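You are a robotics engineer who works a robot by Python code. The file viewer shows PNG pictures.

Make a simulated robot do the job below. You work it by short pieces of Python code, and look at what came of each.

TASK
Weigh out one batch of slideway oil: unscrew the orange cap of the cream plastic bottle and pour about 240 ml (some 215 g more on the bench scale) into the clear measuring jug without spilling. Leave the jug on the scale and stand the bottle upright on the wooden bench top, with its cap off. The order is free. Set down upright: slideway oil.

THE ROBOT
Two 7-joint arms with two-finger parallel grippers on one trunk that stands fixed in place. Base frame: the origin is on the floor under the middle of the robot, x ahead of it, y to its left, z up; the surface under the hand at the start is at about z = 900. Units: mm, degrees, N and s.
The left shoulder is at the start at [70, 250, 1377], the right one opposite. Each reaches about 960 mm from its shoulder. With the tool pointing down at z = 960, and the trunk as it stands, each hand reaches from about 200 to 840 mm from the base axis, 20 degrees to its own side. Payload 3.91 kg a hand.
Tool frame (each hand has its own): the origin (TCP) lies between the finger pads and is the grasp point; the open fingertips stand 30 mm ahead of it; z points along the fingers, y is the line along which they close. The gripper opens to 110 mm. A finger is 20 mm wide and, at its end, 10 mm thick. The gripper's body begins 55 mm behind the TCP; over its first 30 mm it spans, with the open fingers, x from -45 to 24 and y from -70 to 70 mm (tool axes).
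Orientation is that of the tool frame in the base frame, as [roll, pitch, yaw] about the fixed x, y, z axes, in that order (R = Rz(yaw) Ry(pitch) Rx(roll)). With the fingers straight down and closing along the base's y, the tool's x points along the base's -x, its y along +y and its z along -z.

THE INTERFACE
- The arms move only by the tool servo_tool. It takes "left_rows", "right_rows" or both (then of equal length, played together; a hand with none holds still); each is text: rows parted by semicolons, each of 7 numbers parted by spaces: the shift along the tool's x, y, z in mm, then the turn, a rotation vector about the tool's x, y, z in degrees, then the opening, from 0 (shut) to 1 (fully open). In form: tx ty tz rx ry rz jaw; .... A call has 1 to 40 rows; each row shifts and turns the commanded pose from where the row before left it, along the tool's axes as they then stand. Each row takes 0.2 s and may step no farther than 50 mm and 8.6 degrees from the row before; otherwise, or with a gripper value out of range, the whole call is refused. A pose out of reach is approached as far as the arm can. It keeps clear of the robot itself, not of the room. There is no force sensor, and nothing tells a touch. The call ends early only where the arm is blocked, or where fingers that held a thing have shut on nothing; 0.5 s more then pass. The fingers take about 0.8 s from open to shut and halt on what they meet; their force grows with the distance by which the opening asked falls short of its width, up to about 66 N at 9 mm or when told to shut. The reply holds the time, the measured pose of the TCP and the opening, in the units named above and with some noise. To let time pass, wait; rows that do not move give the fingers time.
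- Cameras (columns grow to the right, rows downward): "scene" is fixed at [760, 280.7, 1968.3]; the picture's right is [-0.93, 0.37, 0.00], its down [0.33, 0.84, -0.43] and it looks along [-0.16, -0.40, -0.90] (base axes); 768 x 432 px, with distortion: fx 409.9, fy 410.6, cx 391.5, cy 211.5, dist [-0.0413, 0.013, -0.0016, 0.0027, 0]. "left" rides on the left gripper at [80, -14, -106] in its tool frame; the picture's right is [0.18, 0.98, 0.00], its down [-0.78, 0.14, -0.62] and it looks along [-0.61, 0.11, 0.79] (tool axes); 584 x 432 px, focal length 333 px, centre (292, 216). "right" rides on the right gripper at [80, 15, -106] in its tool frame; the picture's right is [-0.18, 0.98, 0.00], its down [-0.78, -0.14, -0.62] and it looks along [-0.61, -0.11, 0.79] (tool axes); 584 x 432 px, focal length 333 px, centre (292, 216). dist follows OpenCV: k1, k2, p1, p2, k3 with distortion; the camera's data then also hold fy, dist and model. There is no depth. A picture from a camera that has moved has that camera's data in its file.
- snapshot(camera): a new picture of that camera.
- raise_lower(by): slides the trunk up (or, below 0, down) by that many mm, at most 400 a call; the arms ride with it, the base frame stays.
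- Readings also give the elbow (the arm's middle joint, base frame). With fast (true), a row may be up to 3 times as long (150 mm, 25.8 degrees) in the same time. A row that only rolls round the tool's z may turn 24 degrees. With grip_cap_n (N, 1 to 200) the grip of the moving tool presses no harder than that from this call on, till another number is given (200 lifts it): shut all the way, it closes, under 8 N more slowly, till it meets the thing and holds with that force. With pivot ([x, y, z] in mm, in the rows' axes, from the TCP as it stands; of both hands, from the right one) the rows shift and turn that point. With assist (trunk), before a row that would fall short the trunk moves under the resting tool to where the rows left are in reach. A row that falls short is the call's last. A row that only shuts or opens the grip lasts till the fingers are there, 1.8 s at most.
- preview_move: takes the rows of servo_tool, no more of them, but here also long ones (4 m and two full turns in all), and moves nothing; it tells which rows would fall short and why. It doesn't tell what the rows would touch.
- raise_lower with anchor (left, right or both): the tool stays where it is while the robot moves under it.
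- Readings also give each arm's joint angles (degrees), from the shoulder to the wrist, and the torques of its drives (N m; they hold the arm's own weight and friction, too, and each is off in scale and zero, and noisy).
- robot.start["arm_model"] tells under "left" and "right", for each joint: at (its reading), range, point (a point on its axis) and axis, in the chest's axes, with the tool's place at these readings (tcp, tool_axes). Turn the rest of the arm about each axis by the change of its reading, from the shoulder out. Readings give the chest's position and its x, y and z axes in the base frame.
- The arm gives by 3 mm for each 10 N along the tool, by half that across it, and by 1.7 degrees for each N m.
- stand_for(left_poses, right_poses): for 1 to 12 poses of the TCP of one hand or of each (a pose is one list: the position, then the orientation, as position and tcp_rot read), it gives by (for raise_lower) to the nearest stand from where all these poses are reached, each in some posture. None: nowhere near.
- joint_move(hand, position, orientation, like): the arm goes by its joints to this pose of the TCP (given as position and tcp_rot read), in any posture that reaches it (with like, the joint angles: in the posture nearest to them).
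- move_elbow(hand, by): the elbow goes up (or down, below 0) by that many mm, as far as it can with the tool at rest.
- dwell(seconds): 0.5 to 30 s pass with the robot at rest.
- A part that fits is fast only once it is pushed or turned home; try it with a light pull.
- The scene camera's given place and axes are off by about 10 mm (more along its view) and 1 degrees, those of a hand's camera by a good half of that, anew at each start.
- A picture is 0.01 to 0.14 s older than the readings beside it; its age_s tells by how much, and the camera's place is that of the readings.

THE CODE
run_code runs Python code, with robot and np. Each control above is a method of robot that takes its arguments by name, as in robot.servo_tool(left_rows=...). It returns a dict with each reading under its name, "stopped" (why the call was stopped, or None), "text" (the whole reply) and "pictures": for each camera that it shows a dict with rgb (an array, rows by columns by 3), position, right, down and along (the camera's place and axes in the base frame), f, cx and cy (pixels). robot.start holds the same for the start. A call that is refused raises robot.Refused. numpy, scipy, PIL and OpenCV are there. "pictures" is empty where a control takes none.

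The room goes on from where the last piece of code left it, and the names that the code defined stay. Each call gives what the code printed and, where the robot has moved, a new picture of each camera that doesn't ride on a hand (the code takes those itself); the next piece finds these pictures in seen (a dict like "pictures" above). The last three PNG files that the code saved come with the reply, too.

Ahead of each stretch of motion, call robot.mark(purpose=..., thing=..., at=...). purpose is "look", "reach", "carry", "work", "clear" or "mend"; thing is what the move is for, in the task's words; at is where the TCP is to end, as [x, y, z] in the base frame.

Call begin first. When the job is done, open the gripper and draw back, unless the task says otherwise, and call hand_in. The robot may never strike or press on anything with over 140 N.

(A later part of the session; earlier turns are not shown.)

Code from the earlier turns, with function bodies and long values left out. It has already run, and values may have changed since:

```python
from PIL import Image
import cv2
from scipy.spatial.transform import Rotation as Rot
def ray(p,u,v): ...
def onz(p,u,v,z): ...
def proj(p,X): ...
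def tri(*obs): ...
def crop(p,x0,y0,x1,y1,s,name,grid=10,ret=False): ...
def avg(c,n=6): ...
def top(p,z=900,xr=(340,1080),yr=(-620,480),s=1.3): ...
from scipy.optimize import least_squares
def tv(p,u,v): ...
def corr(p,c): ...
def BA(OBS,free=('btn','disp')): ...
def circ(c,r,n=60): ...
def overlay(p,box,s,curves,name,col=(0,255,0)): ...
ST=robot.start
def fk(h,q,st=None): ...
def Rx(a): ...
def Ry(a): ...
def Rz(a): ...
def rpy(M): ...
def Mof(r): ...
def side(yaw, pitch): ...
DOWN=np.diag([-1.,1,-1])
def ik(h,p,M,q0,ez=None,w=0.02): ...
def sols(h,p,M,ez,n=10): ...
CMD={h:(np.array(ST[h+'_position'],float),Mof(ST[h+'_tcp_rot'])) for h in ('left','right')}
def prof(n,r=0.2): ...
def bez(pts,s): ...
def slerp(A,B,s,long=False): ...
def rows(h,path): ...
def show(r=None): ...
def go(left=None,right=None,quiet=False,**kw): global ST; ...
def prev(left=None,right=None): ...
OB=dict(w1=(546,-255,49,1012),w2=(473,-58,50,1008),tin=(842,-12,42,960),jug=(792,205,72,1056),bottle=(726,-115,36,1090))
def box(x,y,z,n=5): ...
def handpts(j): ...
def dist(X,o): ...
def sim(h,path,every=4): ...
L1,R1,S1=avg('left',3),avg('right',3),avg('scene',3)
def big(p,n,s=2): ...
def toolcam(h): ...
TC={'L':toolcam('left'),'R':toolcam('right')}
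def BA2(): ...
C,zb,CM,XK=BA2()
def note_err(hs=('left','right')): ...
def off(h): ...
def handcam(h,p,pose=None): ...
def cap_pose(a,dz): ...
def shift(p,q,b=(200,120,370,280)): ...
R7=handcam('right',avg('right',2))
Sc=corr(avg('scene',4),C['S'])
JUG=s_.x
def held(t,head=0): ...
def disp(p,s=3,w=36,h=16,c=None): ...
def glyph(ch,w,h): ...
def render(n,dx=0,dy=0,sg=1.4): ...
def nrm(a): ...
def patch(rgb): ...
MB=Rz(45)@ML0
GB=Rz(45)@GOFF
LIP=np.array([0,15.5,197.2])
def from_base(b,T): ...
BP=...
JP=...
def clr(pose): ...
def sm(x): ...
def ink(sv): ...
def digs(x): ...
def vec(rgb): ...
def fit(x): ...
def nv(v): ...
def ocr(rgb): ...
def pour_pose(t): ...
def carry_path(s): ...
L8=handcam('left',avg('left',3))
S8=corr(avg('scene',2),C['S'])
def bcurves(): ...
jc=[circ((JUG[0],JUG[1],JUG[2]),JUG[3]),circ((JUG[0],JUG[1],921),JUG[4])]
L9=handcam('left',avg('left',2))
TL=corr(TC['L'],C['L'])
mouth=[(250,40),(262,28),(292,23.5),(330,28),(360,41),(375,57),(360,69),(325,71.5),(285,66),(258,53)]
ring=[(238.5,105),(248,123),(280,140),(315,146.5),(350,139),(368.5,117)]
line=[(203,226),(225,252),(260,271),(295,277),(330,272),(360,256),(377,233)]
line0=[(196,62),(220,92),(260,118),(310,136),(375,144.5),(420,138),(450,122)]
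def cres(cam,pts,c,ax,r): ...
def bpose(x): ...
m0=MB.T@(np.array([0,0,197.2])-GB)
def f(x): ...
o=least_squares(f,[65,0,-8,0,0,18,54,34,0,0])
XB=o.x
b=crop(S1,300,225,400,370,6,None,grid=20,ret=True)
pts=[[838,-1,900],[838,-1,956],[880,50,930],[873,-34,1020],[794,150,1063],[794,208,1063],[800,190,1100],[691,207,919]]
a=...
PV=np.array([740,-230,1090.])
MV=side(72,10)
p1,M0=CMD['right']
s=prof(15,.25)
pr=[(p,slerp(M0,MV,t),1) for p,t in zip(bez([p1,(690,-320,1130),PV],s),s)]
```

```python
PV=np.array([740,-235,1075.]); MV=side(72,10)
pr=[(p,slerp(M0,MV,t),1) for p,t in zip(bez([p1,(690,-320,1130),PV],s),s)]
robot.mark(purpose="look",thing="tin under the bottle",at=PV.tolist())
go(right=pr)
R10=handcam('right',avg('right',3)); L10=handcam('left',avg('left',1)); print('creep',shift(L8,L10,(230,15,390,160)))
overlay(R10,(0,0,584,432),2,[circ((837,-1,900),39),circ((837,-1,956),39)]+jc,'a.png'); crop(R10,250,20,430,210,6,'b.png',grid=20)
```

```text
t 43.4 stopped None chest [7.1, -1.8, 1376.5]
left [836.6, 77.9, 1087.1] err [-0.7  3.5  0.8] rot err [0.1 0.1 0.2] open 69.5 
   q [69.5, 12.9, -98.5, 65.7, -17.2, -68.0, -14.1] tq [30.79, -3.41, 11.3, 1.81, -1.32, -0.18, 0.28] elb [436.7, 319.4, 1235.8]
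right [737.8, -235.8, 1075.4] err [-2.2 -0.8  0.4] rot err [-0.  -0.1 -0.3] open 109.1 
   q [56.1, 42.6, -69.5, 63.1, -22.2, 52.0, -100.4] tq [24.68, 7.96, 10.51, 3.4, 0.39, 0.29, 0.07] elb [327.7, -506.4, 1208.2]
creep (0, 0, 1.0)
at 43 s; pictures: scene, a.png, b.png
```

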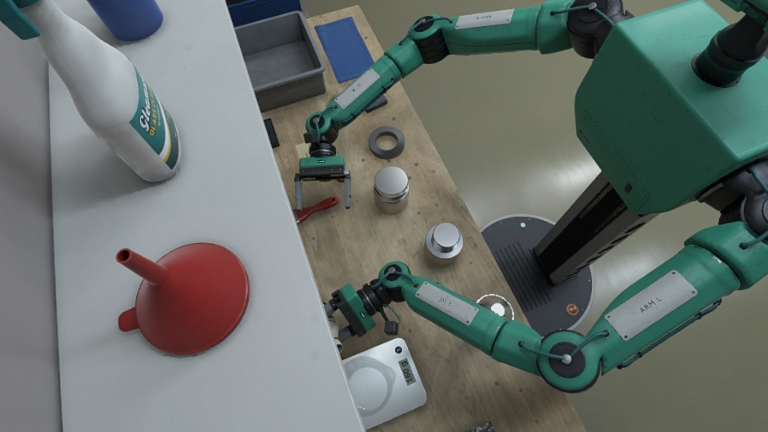

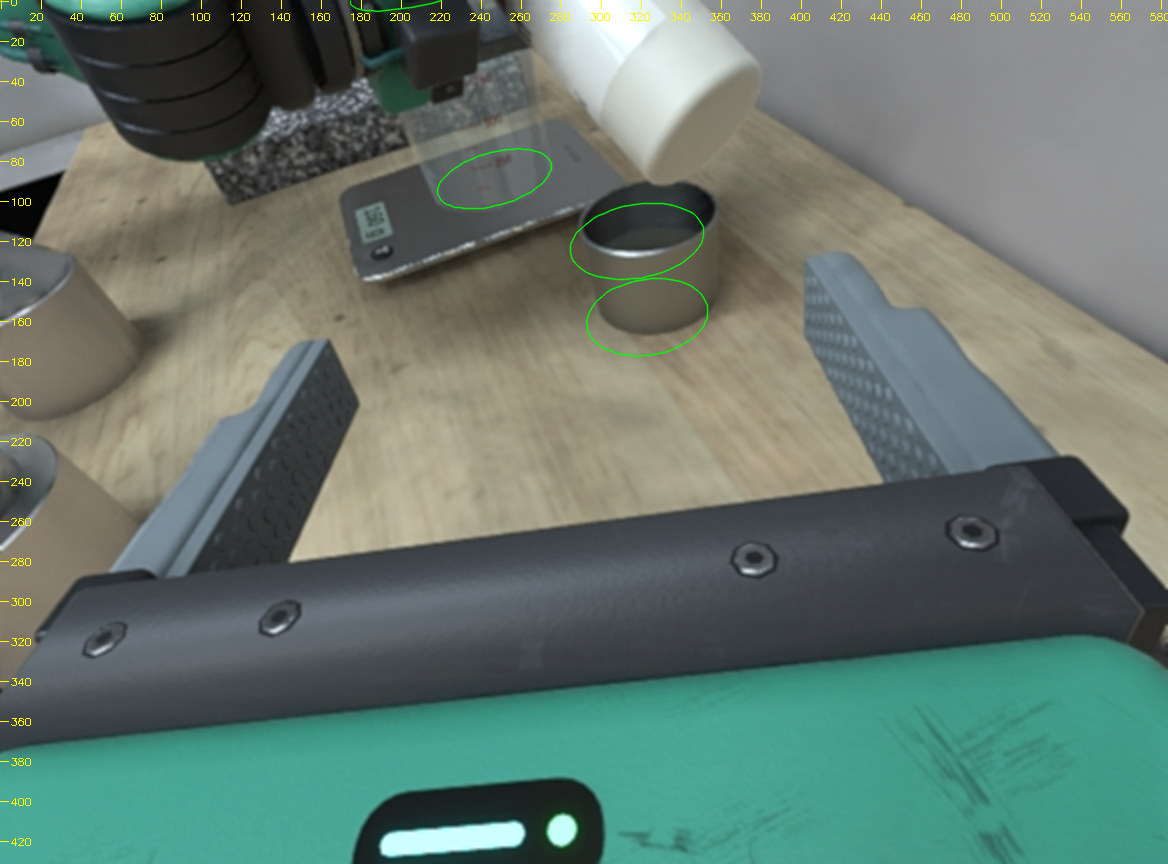

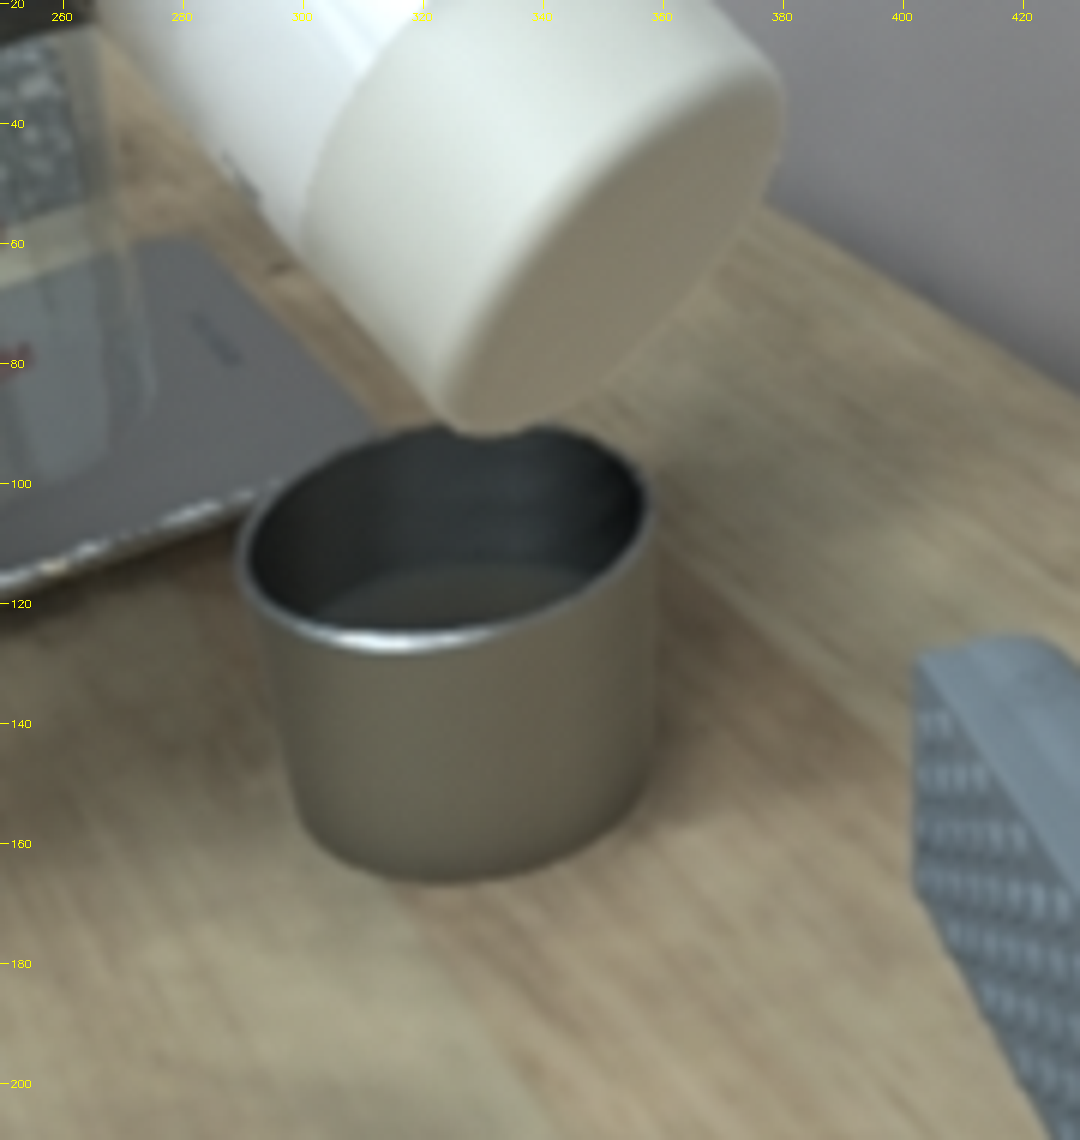

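```python
note_err(['left'])
print('btn check',onz(R10,190.5,125,919.5),XK['btn'],' k1',onz(R10,140.5,136,900.3),XK['k1'])
for z in (956,960,964): print(z,'tin now',onz(R10,324,108.5,z),'before',onz(CM['R1'],244,199,z),onz(CM['L1'],64,178,z))
print('near foot',onz(R10,326,166.5,900.3))
L10=handcam('left',L10); pL,ML=CMD['left'][0]+off('left'),CMD['left'][1]
bot=[(322.5,86),(330,92.5),(348,85),(366,68),(378,48),(380,37),(375,29)]
def f(x):
    m,ax=bpose(x)
    r=cres(TL,mouth,m,ax,15.8)+cres(TL,ring,m-ax*x[5],ax,18.6)+cres(TL,line,m-ax*x[6],ax,x[7])
    r+=cres(TL,line0,m0-MB.T[:,2]*x[6]+[0,x[8],x[9]],MB.T[:,2],x[7])
    r+=list(0.3*np.array(cres(R10,bot,pL+ML@(m-ax*195),ML@ax,34.5)))
    return r+[(x[5]-18)*.5,x[8]*.3,x[9]*.3,x[3]*.03,x[4]*.03]
o=least_squares(f,XB); print(o.x,o.fun[-12:-5]); XB2=o.x
def tcirc(x,back,r):
    m,ax=bpose(x); u=np.cross(ax,[0,1,0]); u/=np.linalg.norm(u); v=np.cross(ax,u); t=np.linspace(0,2*np.pi,50)[:,None]
    return (m-ax*back+r*(np.cos(t)*u+np.sin(t)*v))@CMD['left'][1].T+CMD['left'][0]+off('left')
a=overlay(R10,(250,0,430,190),5,[tcirc(XB,195,34.5),tcirc(XB*[1,0,1,0,0,1,1,1,1,1],195,34.5)],None)
b=overlay(S8,(310,300,400,395),10,[tcirc(XB,0,15.8),tcirc(XB,17.5,18.6),tcirc(XB,56,32.6)],None)
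Image.fromarray(np.hstack([a,b])).save('a.png')
overlay(L10,(160,0,420,320),3,[tcirc(XB2,0,15.8),tcirc(XB2,17.5,18.6),tcirc(XB2,56,32.6),tcirc(XB2,66,35)],'b.png');
crop(L8,0,0,130,110,8,'c.png')
```

```text
{'left': array([0.4, 2.2, 0.2]), 'right': array([-1.7,  0.9,  1.5])}
btn check [689.3 155.4 919.5] [691.3 152.9 919.6]  k1 [603.4 213.3 900.3] [645.9 117.6 900.3]
956 tin now [852.5  14.6 956. ] before [835.   -1.7 956. ] [839.3   0.8 956. ]
960 tin now [850.1   8.2 960. ] before [833.2  -3.9 960. ] [834.3   1.5 960. ]
964 tin now [847.7   1.8 964. ] before [831.5  -6.1 964. ] [829.3   2.1 964. ]
near foot [832.9 -21.4 900.3]
[62.8 -4.5 -6.7 -1.5 -4.3 17.1 55.1 31.4 -0.4 -2.4] [ 0.6  0.2  0.1 -0.2 -0.6 -0.5  0.4]
at 43 s; pictures: a.png, b.png, c.png
```

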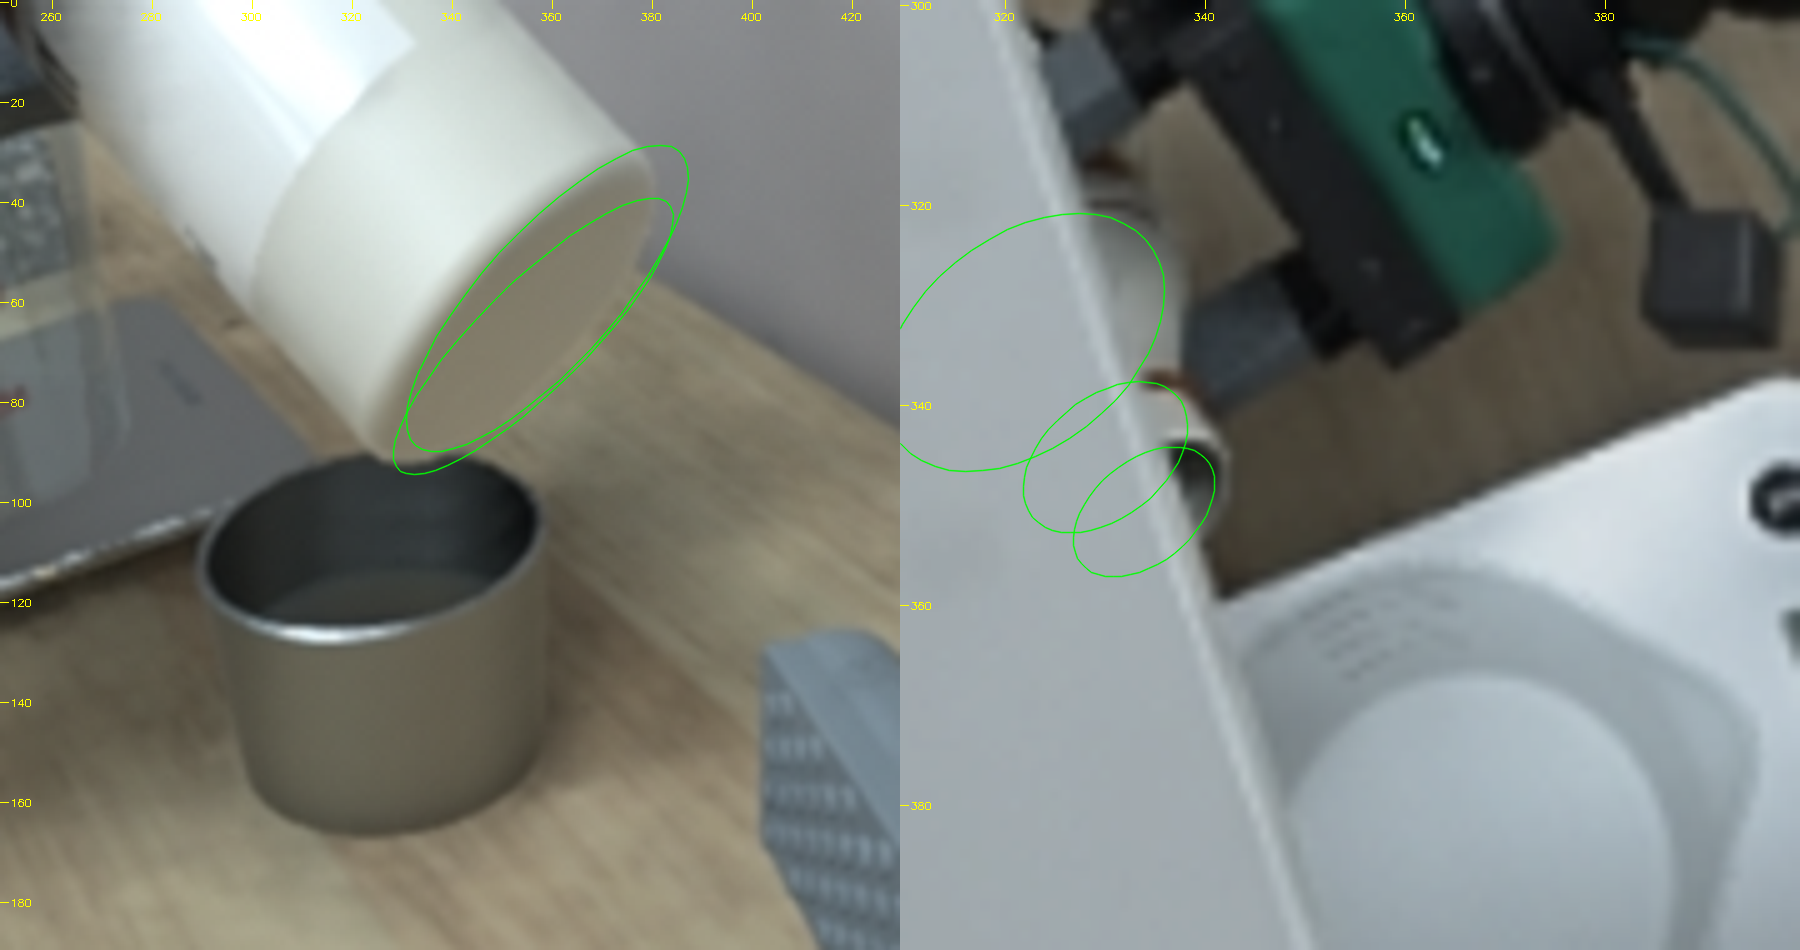

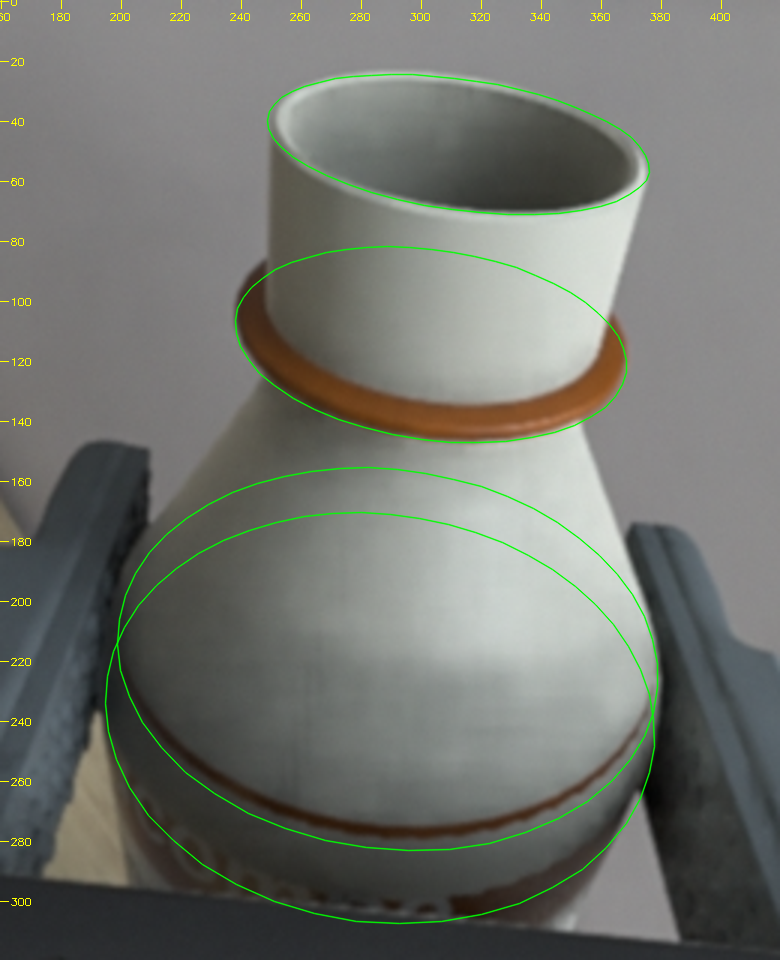

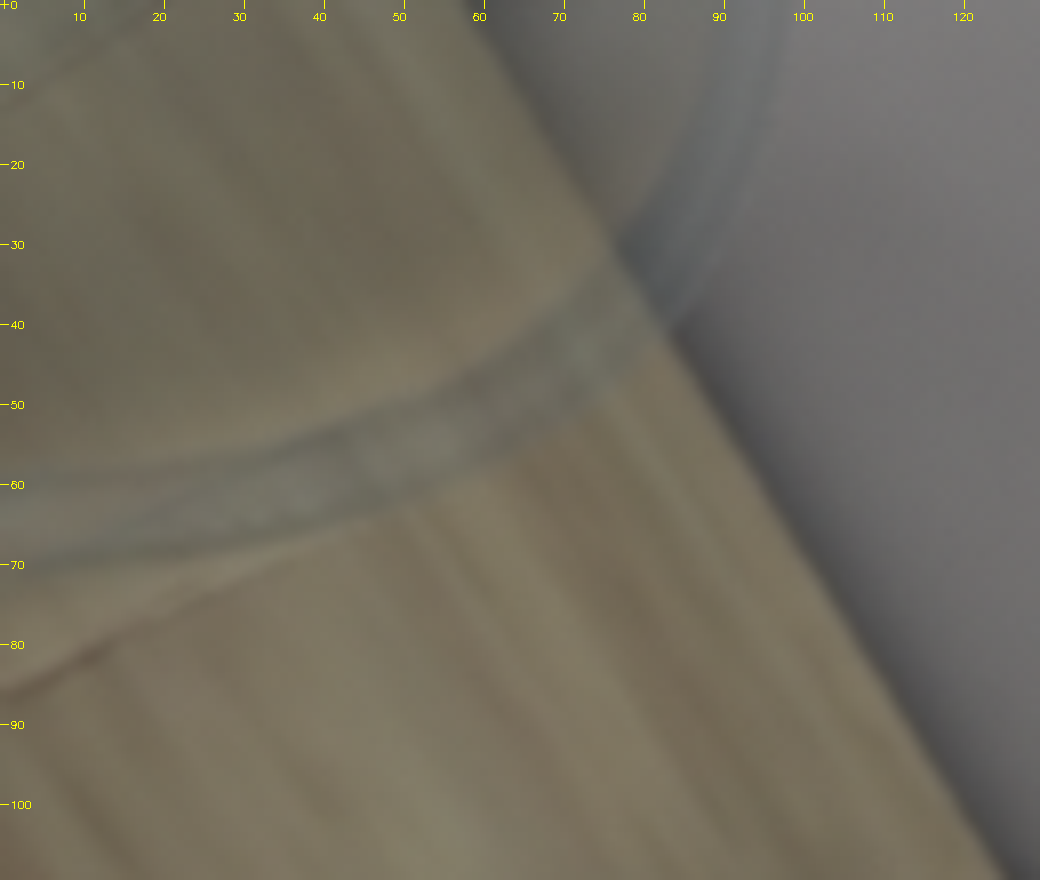

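```python
def set_grip(x):
    global MB,GB,MB_old
    m,ax=bpose0(x); y=np.array([0,-1.,0]); y-=ax*(ax@y); y/=np.linalg.norm(y); Tb=np.stack([np.cross(y,ax),y,ax],1)
    MB=Tb.T; GB=np.array([0,0,197.2])-MB@m
MB_0=side(0,8)
def bpose0(x): return x[:3],Rot.from_rotvec(np.radians([0,x[3],x[4]])).as_matrix()@MB_0.T[:,2]
bpose=bpose0
XG=XB2.copy(); XG[2]=-7.2; set_grip(XG); print(GB)
Tn=CMD['left'][1]@MB.T; print('tilt now',np.degrees(np.arccos(Tn[2,2])),'ZXZ',Rot.from_matrix(Tn).as_euler('ZXZ',degrees=True))
OB['tin']=(853,14,42,960); PSI=28
def handpts(j): 
    w=55*j
    return np.vstack([box((-26,26),(-62,62),(-135,-55)),box((-45,0),(-25,25),(-135,-55)),box((60,105),(-35,35),(-135,-88)),box((-10,10),(w,w+15),(-55,30)),box((-10,10),(-w-15,-w),(-55,30))])
def clr(pose):
    p,M,j=pose; p=p+off('left'); T=M@MB.T; b=p-T@GB; X=BP@T.T+b; H=handpts(.63)@M.T+p
    return dict(bj=round(JP.query(X)[0].min()),hj=round(JP.query(H)[0].min()),btin=round(dist(X,OB['tin'])),low=round(X[:,2].min()))
def pour_pose(t):
    T=Rz(PSI)@Rx(-t)
    d=np.interp(t,[45,60,75,90],[-45,-28,-20,-18]); h=np.interp(t,[45,60,75,90],[85,62,48,38])
    lip=np.array([JUG[0],JUG[1],JUG[2]+h])+Rz(PSI)@[0,d,0]
    return from_base(lip-T@LIP,T)
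for t in (45,60,68,75,80,85,90,95,100): print(t,pour_pose(t)[0],clr(pour_pose(t)))
p1,M1=CMD['left']; pe,Me,_=pour_pose(66); s=prof(10,.35)
pl=[(p,slerp(M1,Me,t),0) for p,t in zip(bez([p1,(p1+pe)/2+[0,0,6],pe],s),s)]
print([clr(q) for q in pl[::3]]); full=pl+[pour_pose(t) for t in range(70,101,5)]; sim('left',full,5); prev(full)
```

```text
[  0.1   0.2 133.8]
tilt now 60.24155549531726 ZXZ [-163.7   60.2 -179. ]
45 [ 840.5  117.5 1113.7] {'bj': 30, 'hj': 15, 'btin': 35, 'low': 994}
60 [ 835.8  126.5 1106.3] {'bj': 18, 'hj': 4, 'btin': 49, 'low': 1009}
68 [ 834.7  128.5 1107.7] {'bj': 18, 'hj': 4, 'btin': 65, 'low': 1025}
75 [ 833.3  131.2 1109.1] {'bj': 18, 'hj': 3, 'btin': 81, 'low': 1041}
80 [ 832.9  131.9 1111.4] {'bj': 19, 'hj': 4, 'btin': 94, 'low': 1054}
85 [ 832.3  133.  1113.8] {'bj': 21, 'hj': 6, 'btin': 107, 'low': 1067}
90 [ 831.5  134.6 1116. ] {'bj': 23, 'hj': 9, 'btin': 121, 'low': 1081}
95 [ 830.7  136.  1121.5] {'bj': 27, 'hj': 11, 'btin': 134, 'low': 1086}
100 [ 829.8  137.8 1126.8] {'bj': 32, 'hj': 13, 'btin': 145, 'low': 1092}
[{'bj': 43, 'hj': 31, 'btin': 30, 'low': 990}, {'bj': 36, 'hj': 21, 'btin': 43, 'low': 1003}, {'bj': 22, 'hj': 8, 'btin': 56, 'low': 1016}, {'bj': 18, 'hj': 4, 'btin': 61, 'low': 1021}]
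4 [ 836.2  100.1 1099.4] [ 69.2  13.1 -96.7  64.7 -16.6 -71.7 -12.5] 0.0 elb [ 439.2  320.5 1234.4]
9 [ 835.   127.9 1107.3] [ 68.9  14.3 -94.9  65.1 -16.1 -76.  -10.8] 0.0 elb [ 437.2  328.7 1233.8]
14 [ 831.5  134.6 1116. ] [ 65.8  16.  -89.5  67.1 -22.8 -75.4  10.7] 0.0 elb [ 427.5  340.1 1217. ]
16 [ 829.8  137.8 1126.8] [ 64.9  16.8 -87.   68.6 -25.1 -75.5  19. ] 0.0 elb [ 424.1  345.7 1212.8]
clear {'w1': 212, 'w2': 115, 'tin': 87, 'jug': 1, 'bottle': 68, 'w3': 77} max step [8.8 5. ]
every row is in reach
at 43 s; pictures: scene
```

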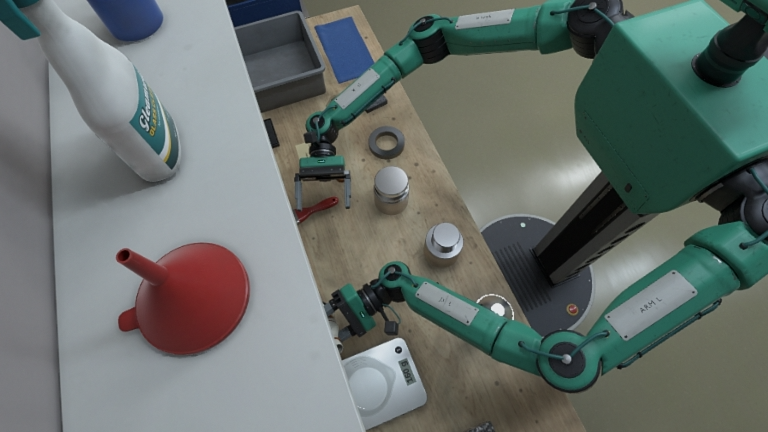

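```python
def pour_pose(t):
    T=Rz(PSI)@Rx(-t)
    d=np.interp(t,[45,60,75,90],[-48,-32,-24,-22]); h=np.interp(t,[45,60,75,90],[94,76,60,46])
    lip=np.array([JUG[0],JUG[1],JUG[2]+h])+Rz(PSI)@[-2,d,0]
    return from_base(lip-T@LIP,T)
cl=[clr(pour_pose(t)) for t in (60,68,75,80,85,90,95)]; print(cl)
pe,Me,_=pour_pose(66)
pl=[(p,slerp(M1,Me,t),0) for p,t in zip(bez([p1,(p1+pe)/2+[0,0,6],pe],s),s)]
assert min(c_['hj'] for c_ in cl)>=11
robot.mark(purpose="mend",thing="cream plastic bottle: mouth over the measuring jug",at=pe.tolist())
go(pl); TILT=66
L11=handcam('left',avg('left',2)); S11=corr(avg('scene',2),C['S']); R11=handcam('right',avg('right',4)); print(shift(L8,L11,(230,15,390,160)),ocr(S11['rgb']))
big(L11,'a.png'); overlay(S11,(310,280,480,432),6,jc+bcurves(),'b.png'); 
Image.fromarray(np.hstack([crop(R11,120,0,400,192,3,None,grid=0,ret=True),np.vstack([disp(R11,9),disp(S11,9)])])).save('c.png')
```

```text
[{'bj': 32, 'hj': 18, 'btin': 63, 'low': 1023}, {'bj': 31, 'hj': 17, 'btin': 78, 'low': 1038}, {'bj': 30, 'hj': 12, 'btin': 93, 'low': 1053}, {'bj': 31, 'hj': 11, 'btin': 104, 'low': 1064}, {'bj': 31, 'hj': 11, 'btin': 116, 'low': 1076}, {'bj': 32, 'hj': 13, 'btin': 129, 'low': 1089}, {'bj': 36, 'hj': 16, 'btin': 141, 'low': 1094}]
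t 45.7 stopped None chest [8.0, -1.8, 1375.9]
left [835.3, 126.4, 1123.0] err [0.2 3.  2.5] rot err [ 0.1 -0.   0. ] open 69.5 
   q [70.3, 15.4, -94.9, 68.3, -15.2, -77.7, -12.0] tq [30.28, -2.12, 10.79, 2.56, -1.58, -0.16, 0.23] elb [436.4, 336.5, 1243.9]
right [737.5, -236.1, 1075.3] err [-2.5 -1.1  0.3] rot err [-0.  -0.1 -0.3] open 109.1 
   q [56.0, 42.6, -69.5, 63.1, -22.2, 52.0, -100.5] tq [24.97, 7.12, 10.14, 3.42, 0.53, 0.26, 0.02] elb [328.0, -504.5, 1212.1]
(0, 0, 0.99) [(160, 0.993), (150, 0.97), (180, 0.967)]
at 46 s; pictures: scene, a.png, b.png, c.png
```

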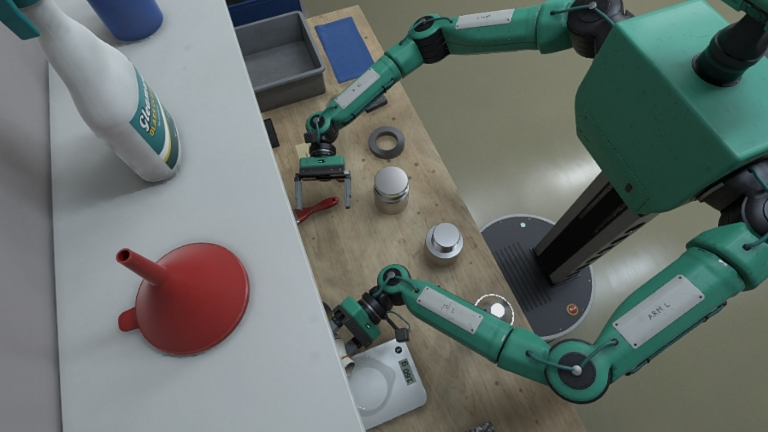

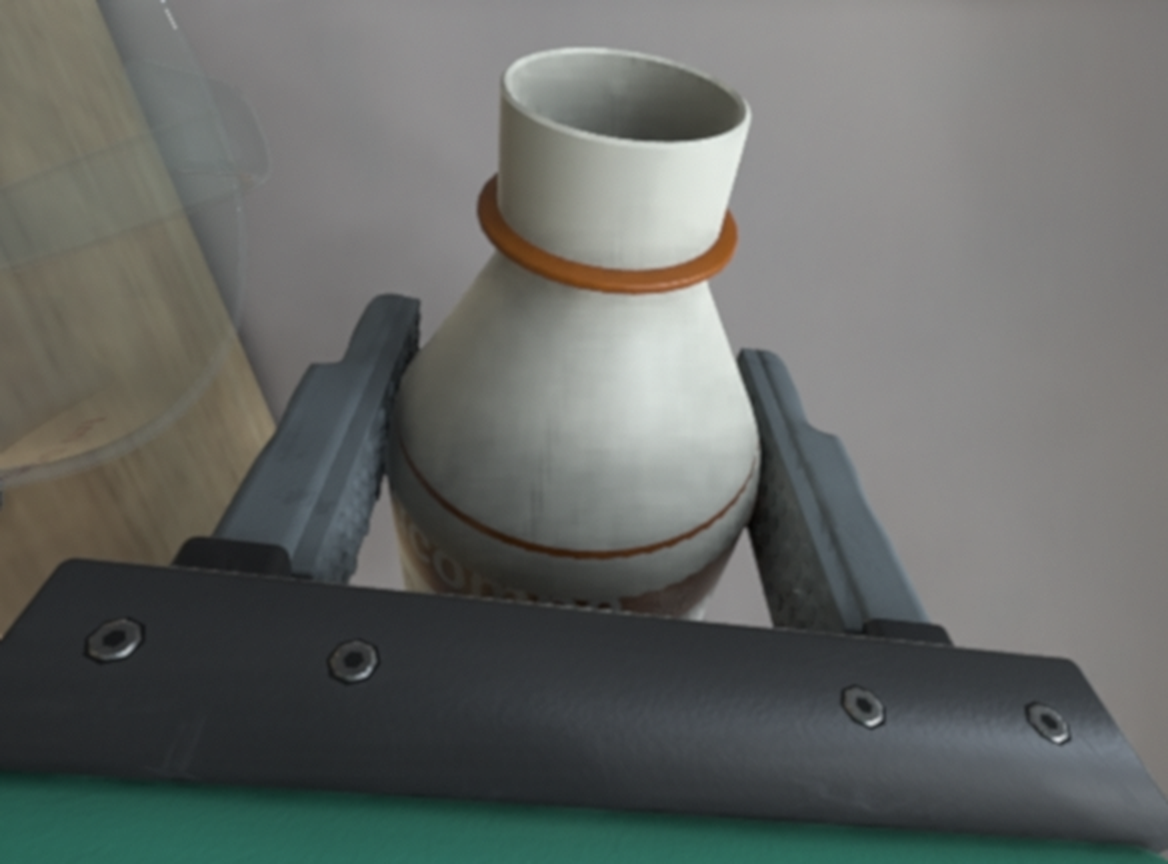

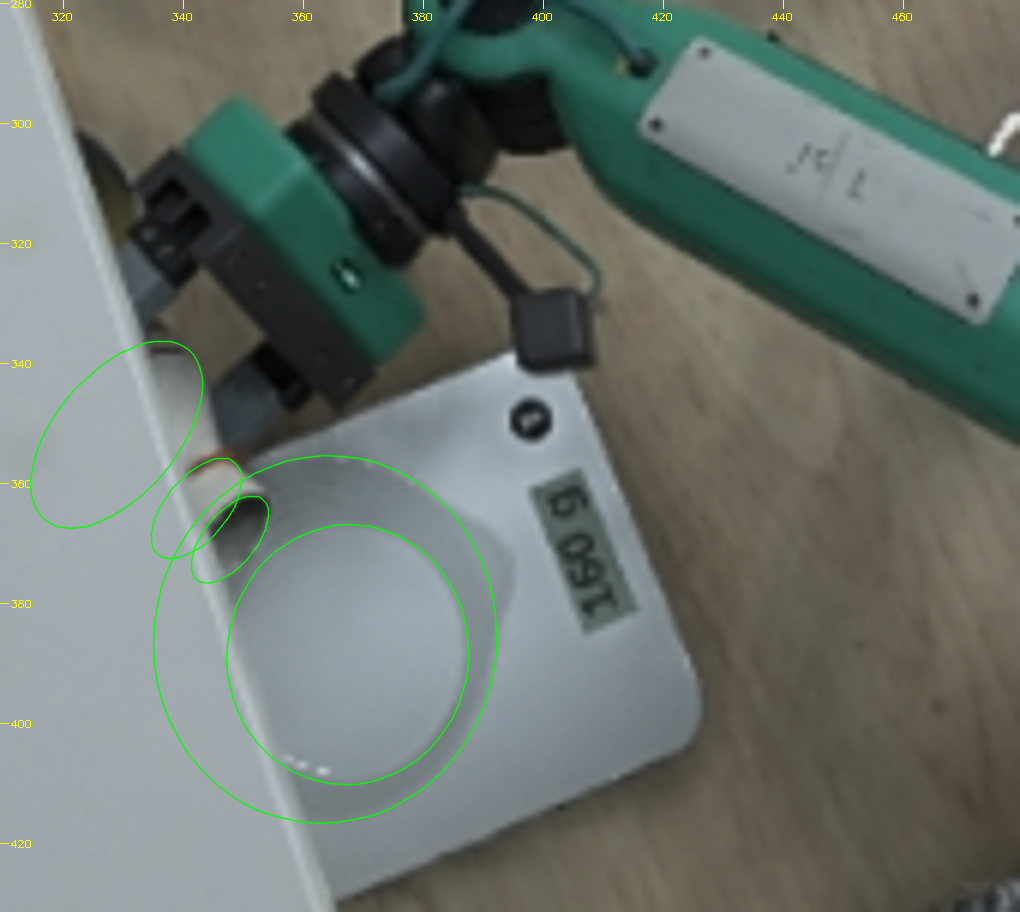

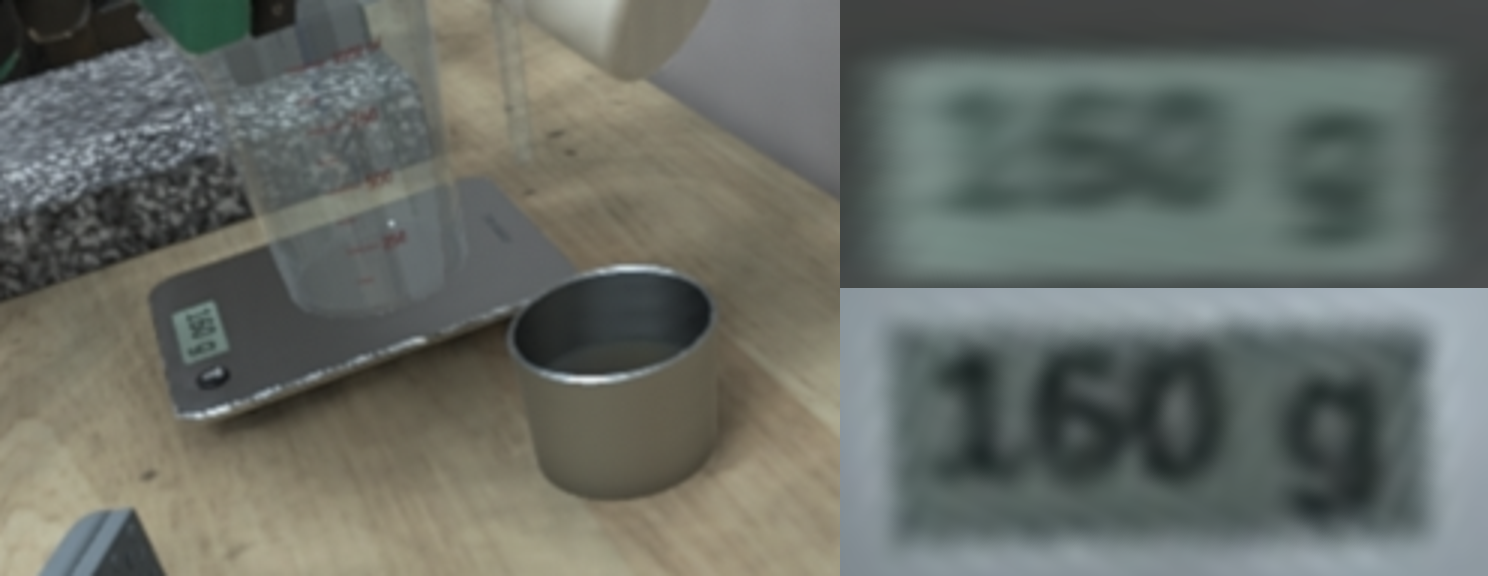

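```python
LOG=[]
def read(r=None):
    p=(r or {}).get('pictures',{}).get('scene') or robot.snapshot(camera='scene')['pictures']['scene']
    o=ocr(p['rgb']); LOG.append((ST['clock'],TILT,o,p['rgb'])); print(ST['clock'],round(TILT,2),o); return o[0][0]
def tilt_to(t,n):
    global TILT
    r=go([pour_pose(a) for a in np.linspace(TILT,t,n+1)[1:]],quiet=True); TILT=t; return read(r)
def strip(k,name):
    ims=[]
    for c_,t,o,rgb in LOG[-k:]:
        a=disp({**Sc,'rgb':rgb},4).copy(); cv2.putText(a,'%.1f %.1f %d'%(c_,t,o[0][0]),(2,13),0,.5,(255,0,0),1); ims.append(a)
    while len(ims)%4: ims.append(ims[0]*0)
    Image.fromarray(np.vstack([np.hstack(ims[i:i+4]) for i in range(0,len(ims),4)])).save(name)
robot.mark(purpose="work",thing="pour slideway oil into the measuring jug",at=pour_pose(88)[0].tolist())
w=tilt_to(70,4)
while w==160 and TILT<82 and not ST['stopped']: w=tilt_to(TILT+1.25,3)
L12=robot.snapshot(camera='left')['pictures']['left']; read()
big(L12,'a.png'); strip(12,'b.png'); print(shift(L8,L12,(230,15,390,160)))
```

```text
46.8 70 [(160, 0.992), (150, 0.968), (180, 0.964)]
47.7 71.25 [(160, 0.992), (150, 0.97), (180, 0.965)]
48.7 72.5 [(160, 0.992), (150, 0.969), (180, 0.964)]
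49.8 73.75 [(160, 0.992), (150, 0.969), (180, 0.966)]
50.8 75.0 [(160, 0.992), (150, 0.968), (180, 0.966)]
52.1 76.25 [(160, 0.993), (180, 0.968), (150, 0.968)]
53.3 77.5 [(160, 0.992), (150, 0.97), (180, 0.966)]
54.4 78.75 [(160, 0.992), (150, 0.967), (180, 0.965)]
55.6 80.0 [(160, 0.992), (150, 0.968), (180, 0.964)]
56.8 81.25 [(162, 0.99), (182, 0.965), (152, 0.965)]
56.8 81.25 [(164, 0.987), (154, 0.964), (184, 0.96)]
(0, 0, 0.98)
at 57 s; pictures: scene, a.png, b.png
```

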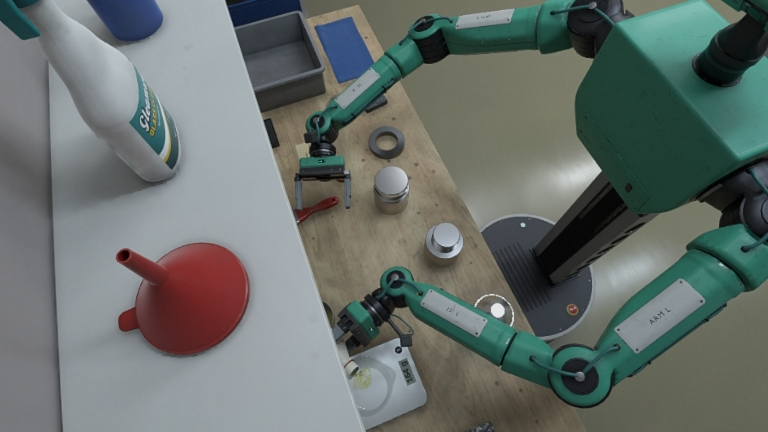

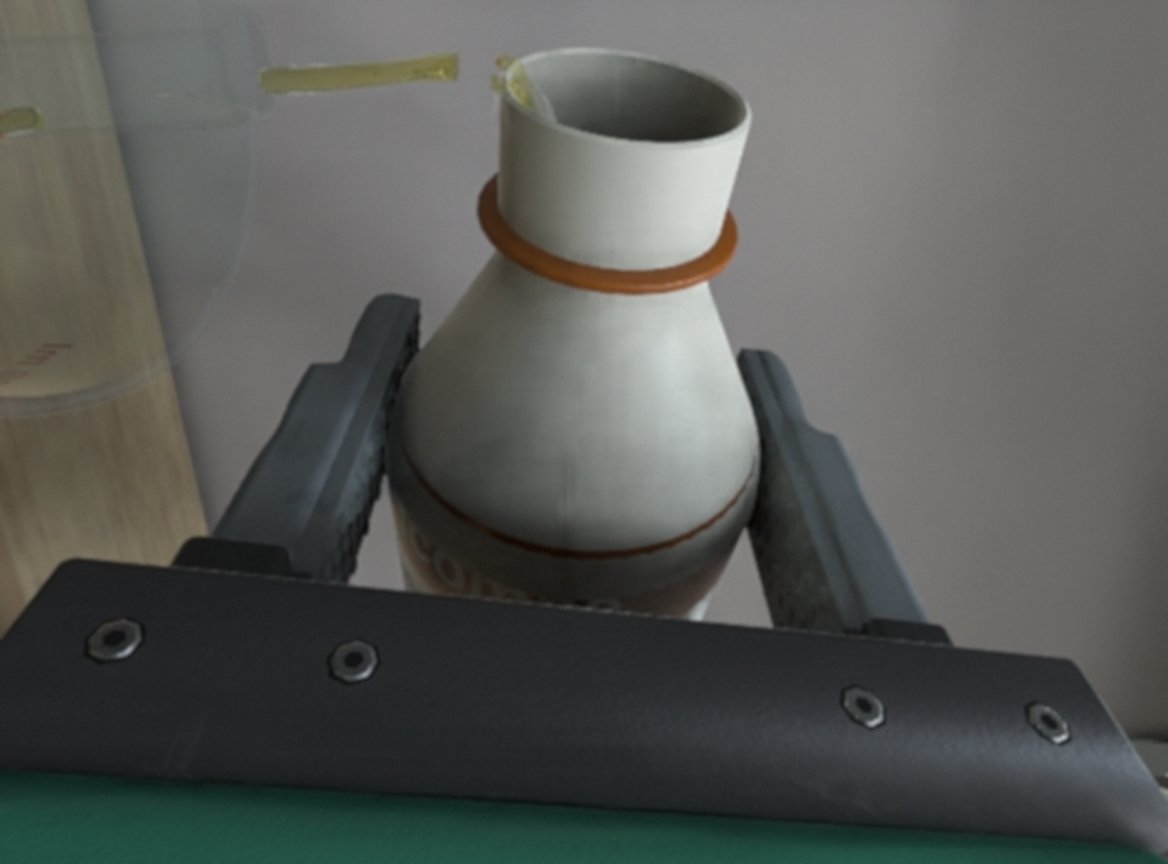

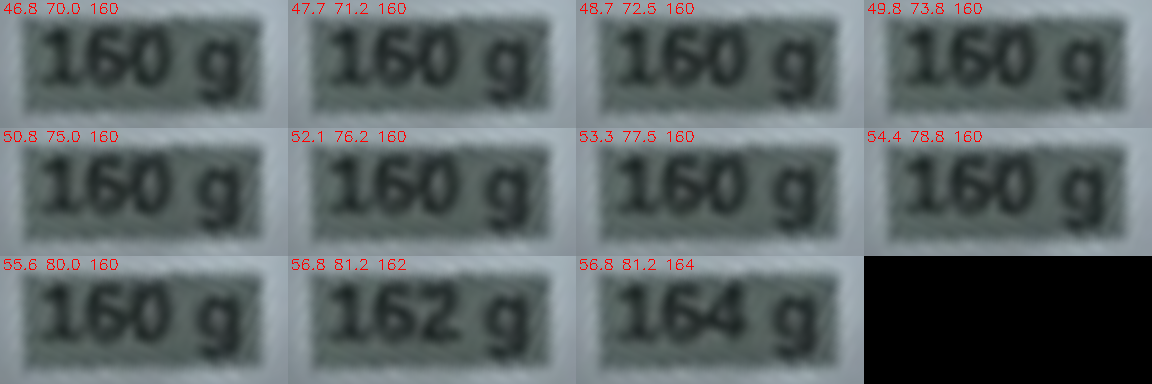

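```python
w=tilt_to(TILT+1.0,3); hist=[(ST['clock'],w)]; fl=4; bad=0
for i in range(45):
    rem=375-w
    des=float(np.clip(rem/5,3.0,12))
    d=float(np.clip(fl*1.1/19+0.09*(des-fl),0,1.0))
    if TILT+d>96: print('limit'); break
    if d<0.08: r=robot.dwell(seconds=0.5); ST={**ST,'clock':r['clock']}; w2=read()
    else: w2=tilt_to(TILT+d,3 if rem>25 else 1)
    t=ST['clock']; dt=t-hist[-1][0]
    if LOG[-1][2][0][1]<0.9 or not (-3<=w2-w<=max(12,2.5*fl*dt)):
        bad+=1; w2=w+fl*dt; print('doubt')
        if bad>=2: break
    else: bad=0
    w=w2; hist.append((t,w)); h0=hist[max(0,len(hist)-3)]; fl=(w-h0[1])/(t-h0[0])
    if ST['stopped'] or w+fl*1.2>=375: break
t0=TILT
r=go([pour_pose(t0-a) for a in (2,4.5,7,9,10)],quiet=True); TILT=t0-10; read(r)
r=robot.dwell(seconds=1.5); read()
L12=robot.snapshot(camera='left')['pictures']['left']; R12=handcam('right',avg('right',2))
big(L12,'a.png'); strip(32,'b.png'); big(R12,'c.png'); print(shift(L8,L12,(230,15,390,160)))
```

```text
61.8 82.25 [(182, 0.986), (162, 0.954), (152, 0.946)]
62.9 83.2 [(190, 0.987), (196, 0.947), (199, 0.944)]
64.0 84.05 [(200, 0.986), (290, 0.949), (206, 0.945)]
65.0 84.87 [(212, 0.974), (312, 0.919), (213, 0.914)]
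66.3 85.61 [(227, 0.978), (327, 0.916), (237, 0.908)]
67.1 86.31 [(236, 0.979), (238, 0.956), (235, 0.949)]
68.1 87.03 [(248, 0.979), (246, 0.952), (245, 0.938)]
69.2 87.73 [(262, 0.983), (252, 0.958), (282, 0.957)]
70.1 88.41 [(273, 0.965), (373, 0.901), (272, 0.9)]
71.3 89.09 [(287, 0.979), (267, 0.947), (257, 0.938)]
72.3 89.79 [(300, 0.984), (306, 0.942), (390, 0.941)]
73.3 90.48 [(313, 0.97), (312, 0.911), (213, 0.905)]
74.4 91.14 [(327, 0.978), (227, 0.91), (337, 0.905)]
75.6 91.59 [(340, 0.982), (346, 0.941), (349, 0.938)]
76.6 91.84 [(351, 0.981), (361, 0.948), (381, 0.937)]
77.1 91.92 [(355, 0.974), (365, 0.934), (385, 0.925)]
77.8 91.92 [(361, 0.983), (381, 0.958), (351, 0.955)]
78.5 91.92 [(366, 0.986), (368, 0.964), (356, 0.957)]
80.1 81.92 [(366, 0.985), (368, 0.961), (356, 0.957)]
80.1 81.92 [(365, 0.98), (385, 0.952), (355, 0.948)]
(1, 1, 0.98)
at 82 s; pictures: scene, a.png, b.png, c.png
```

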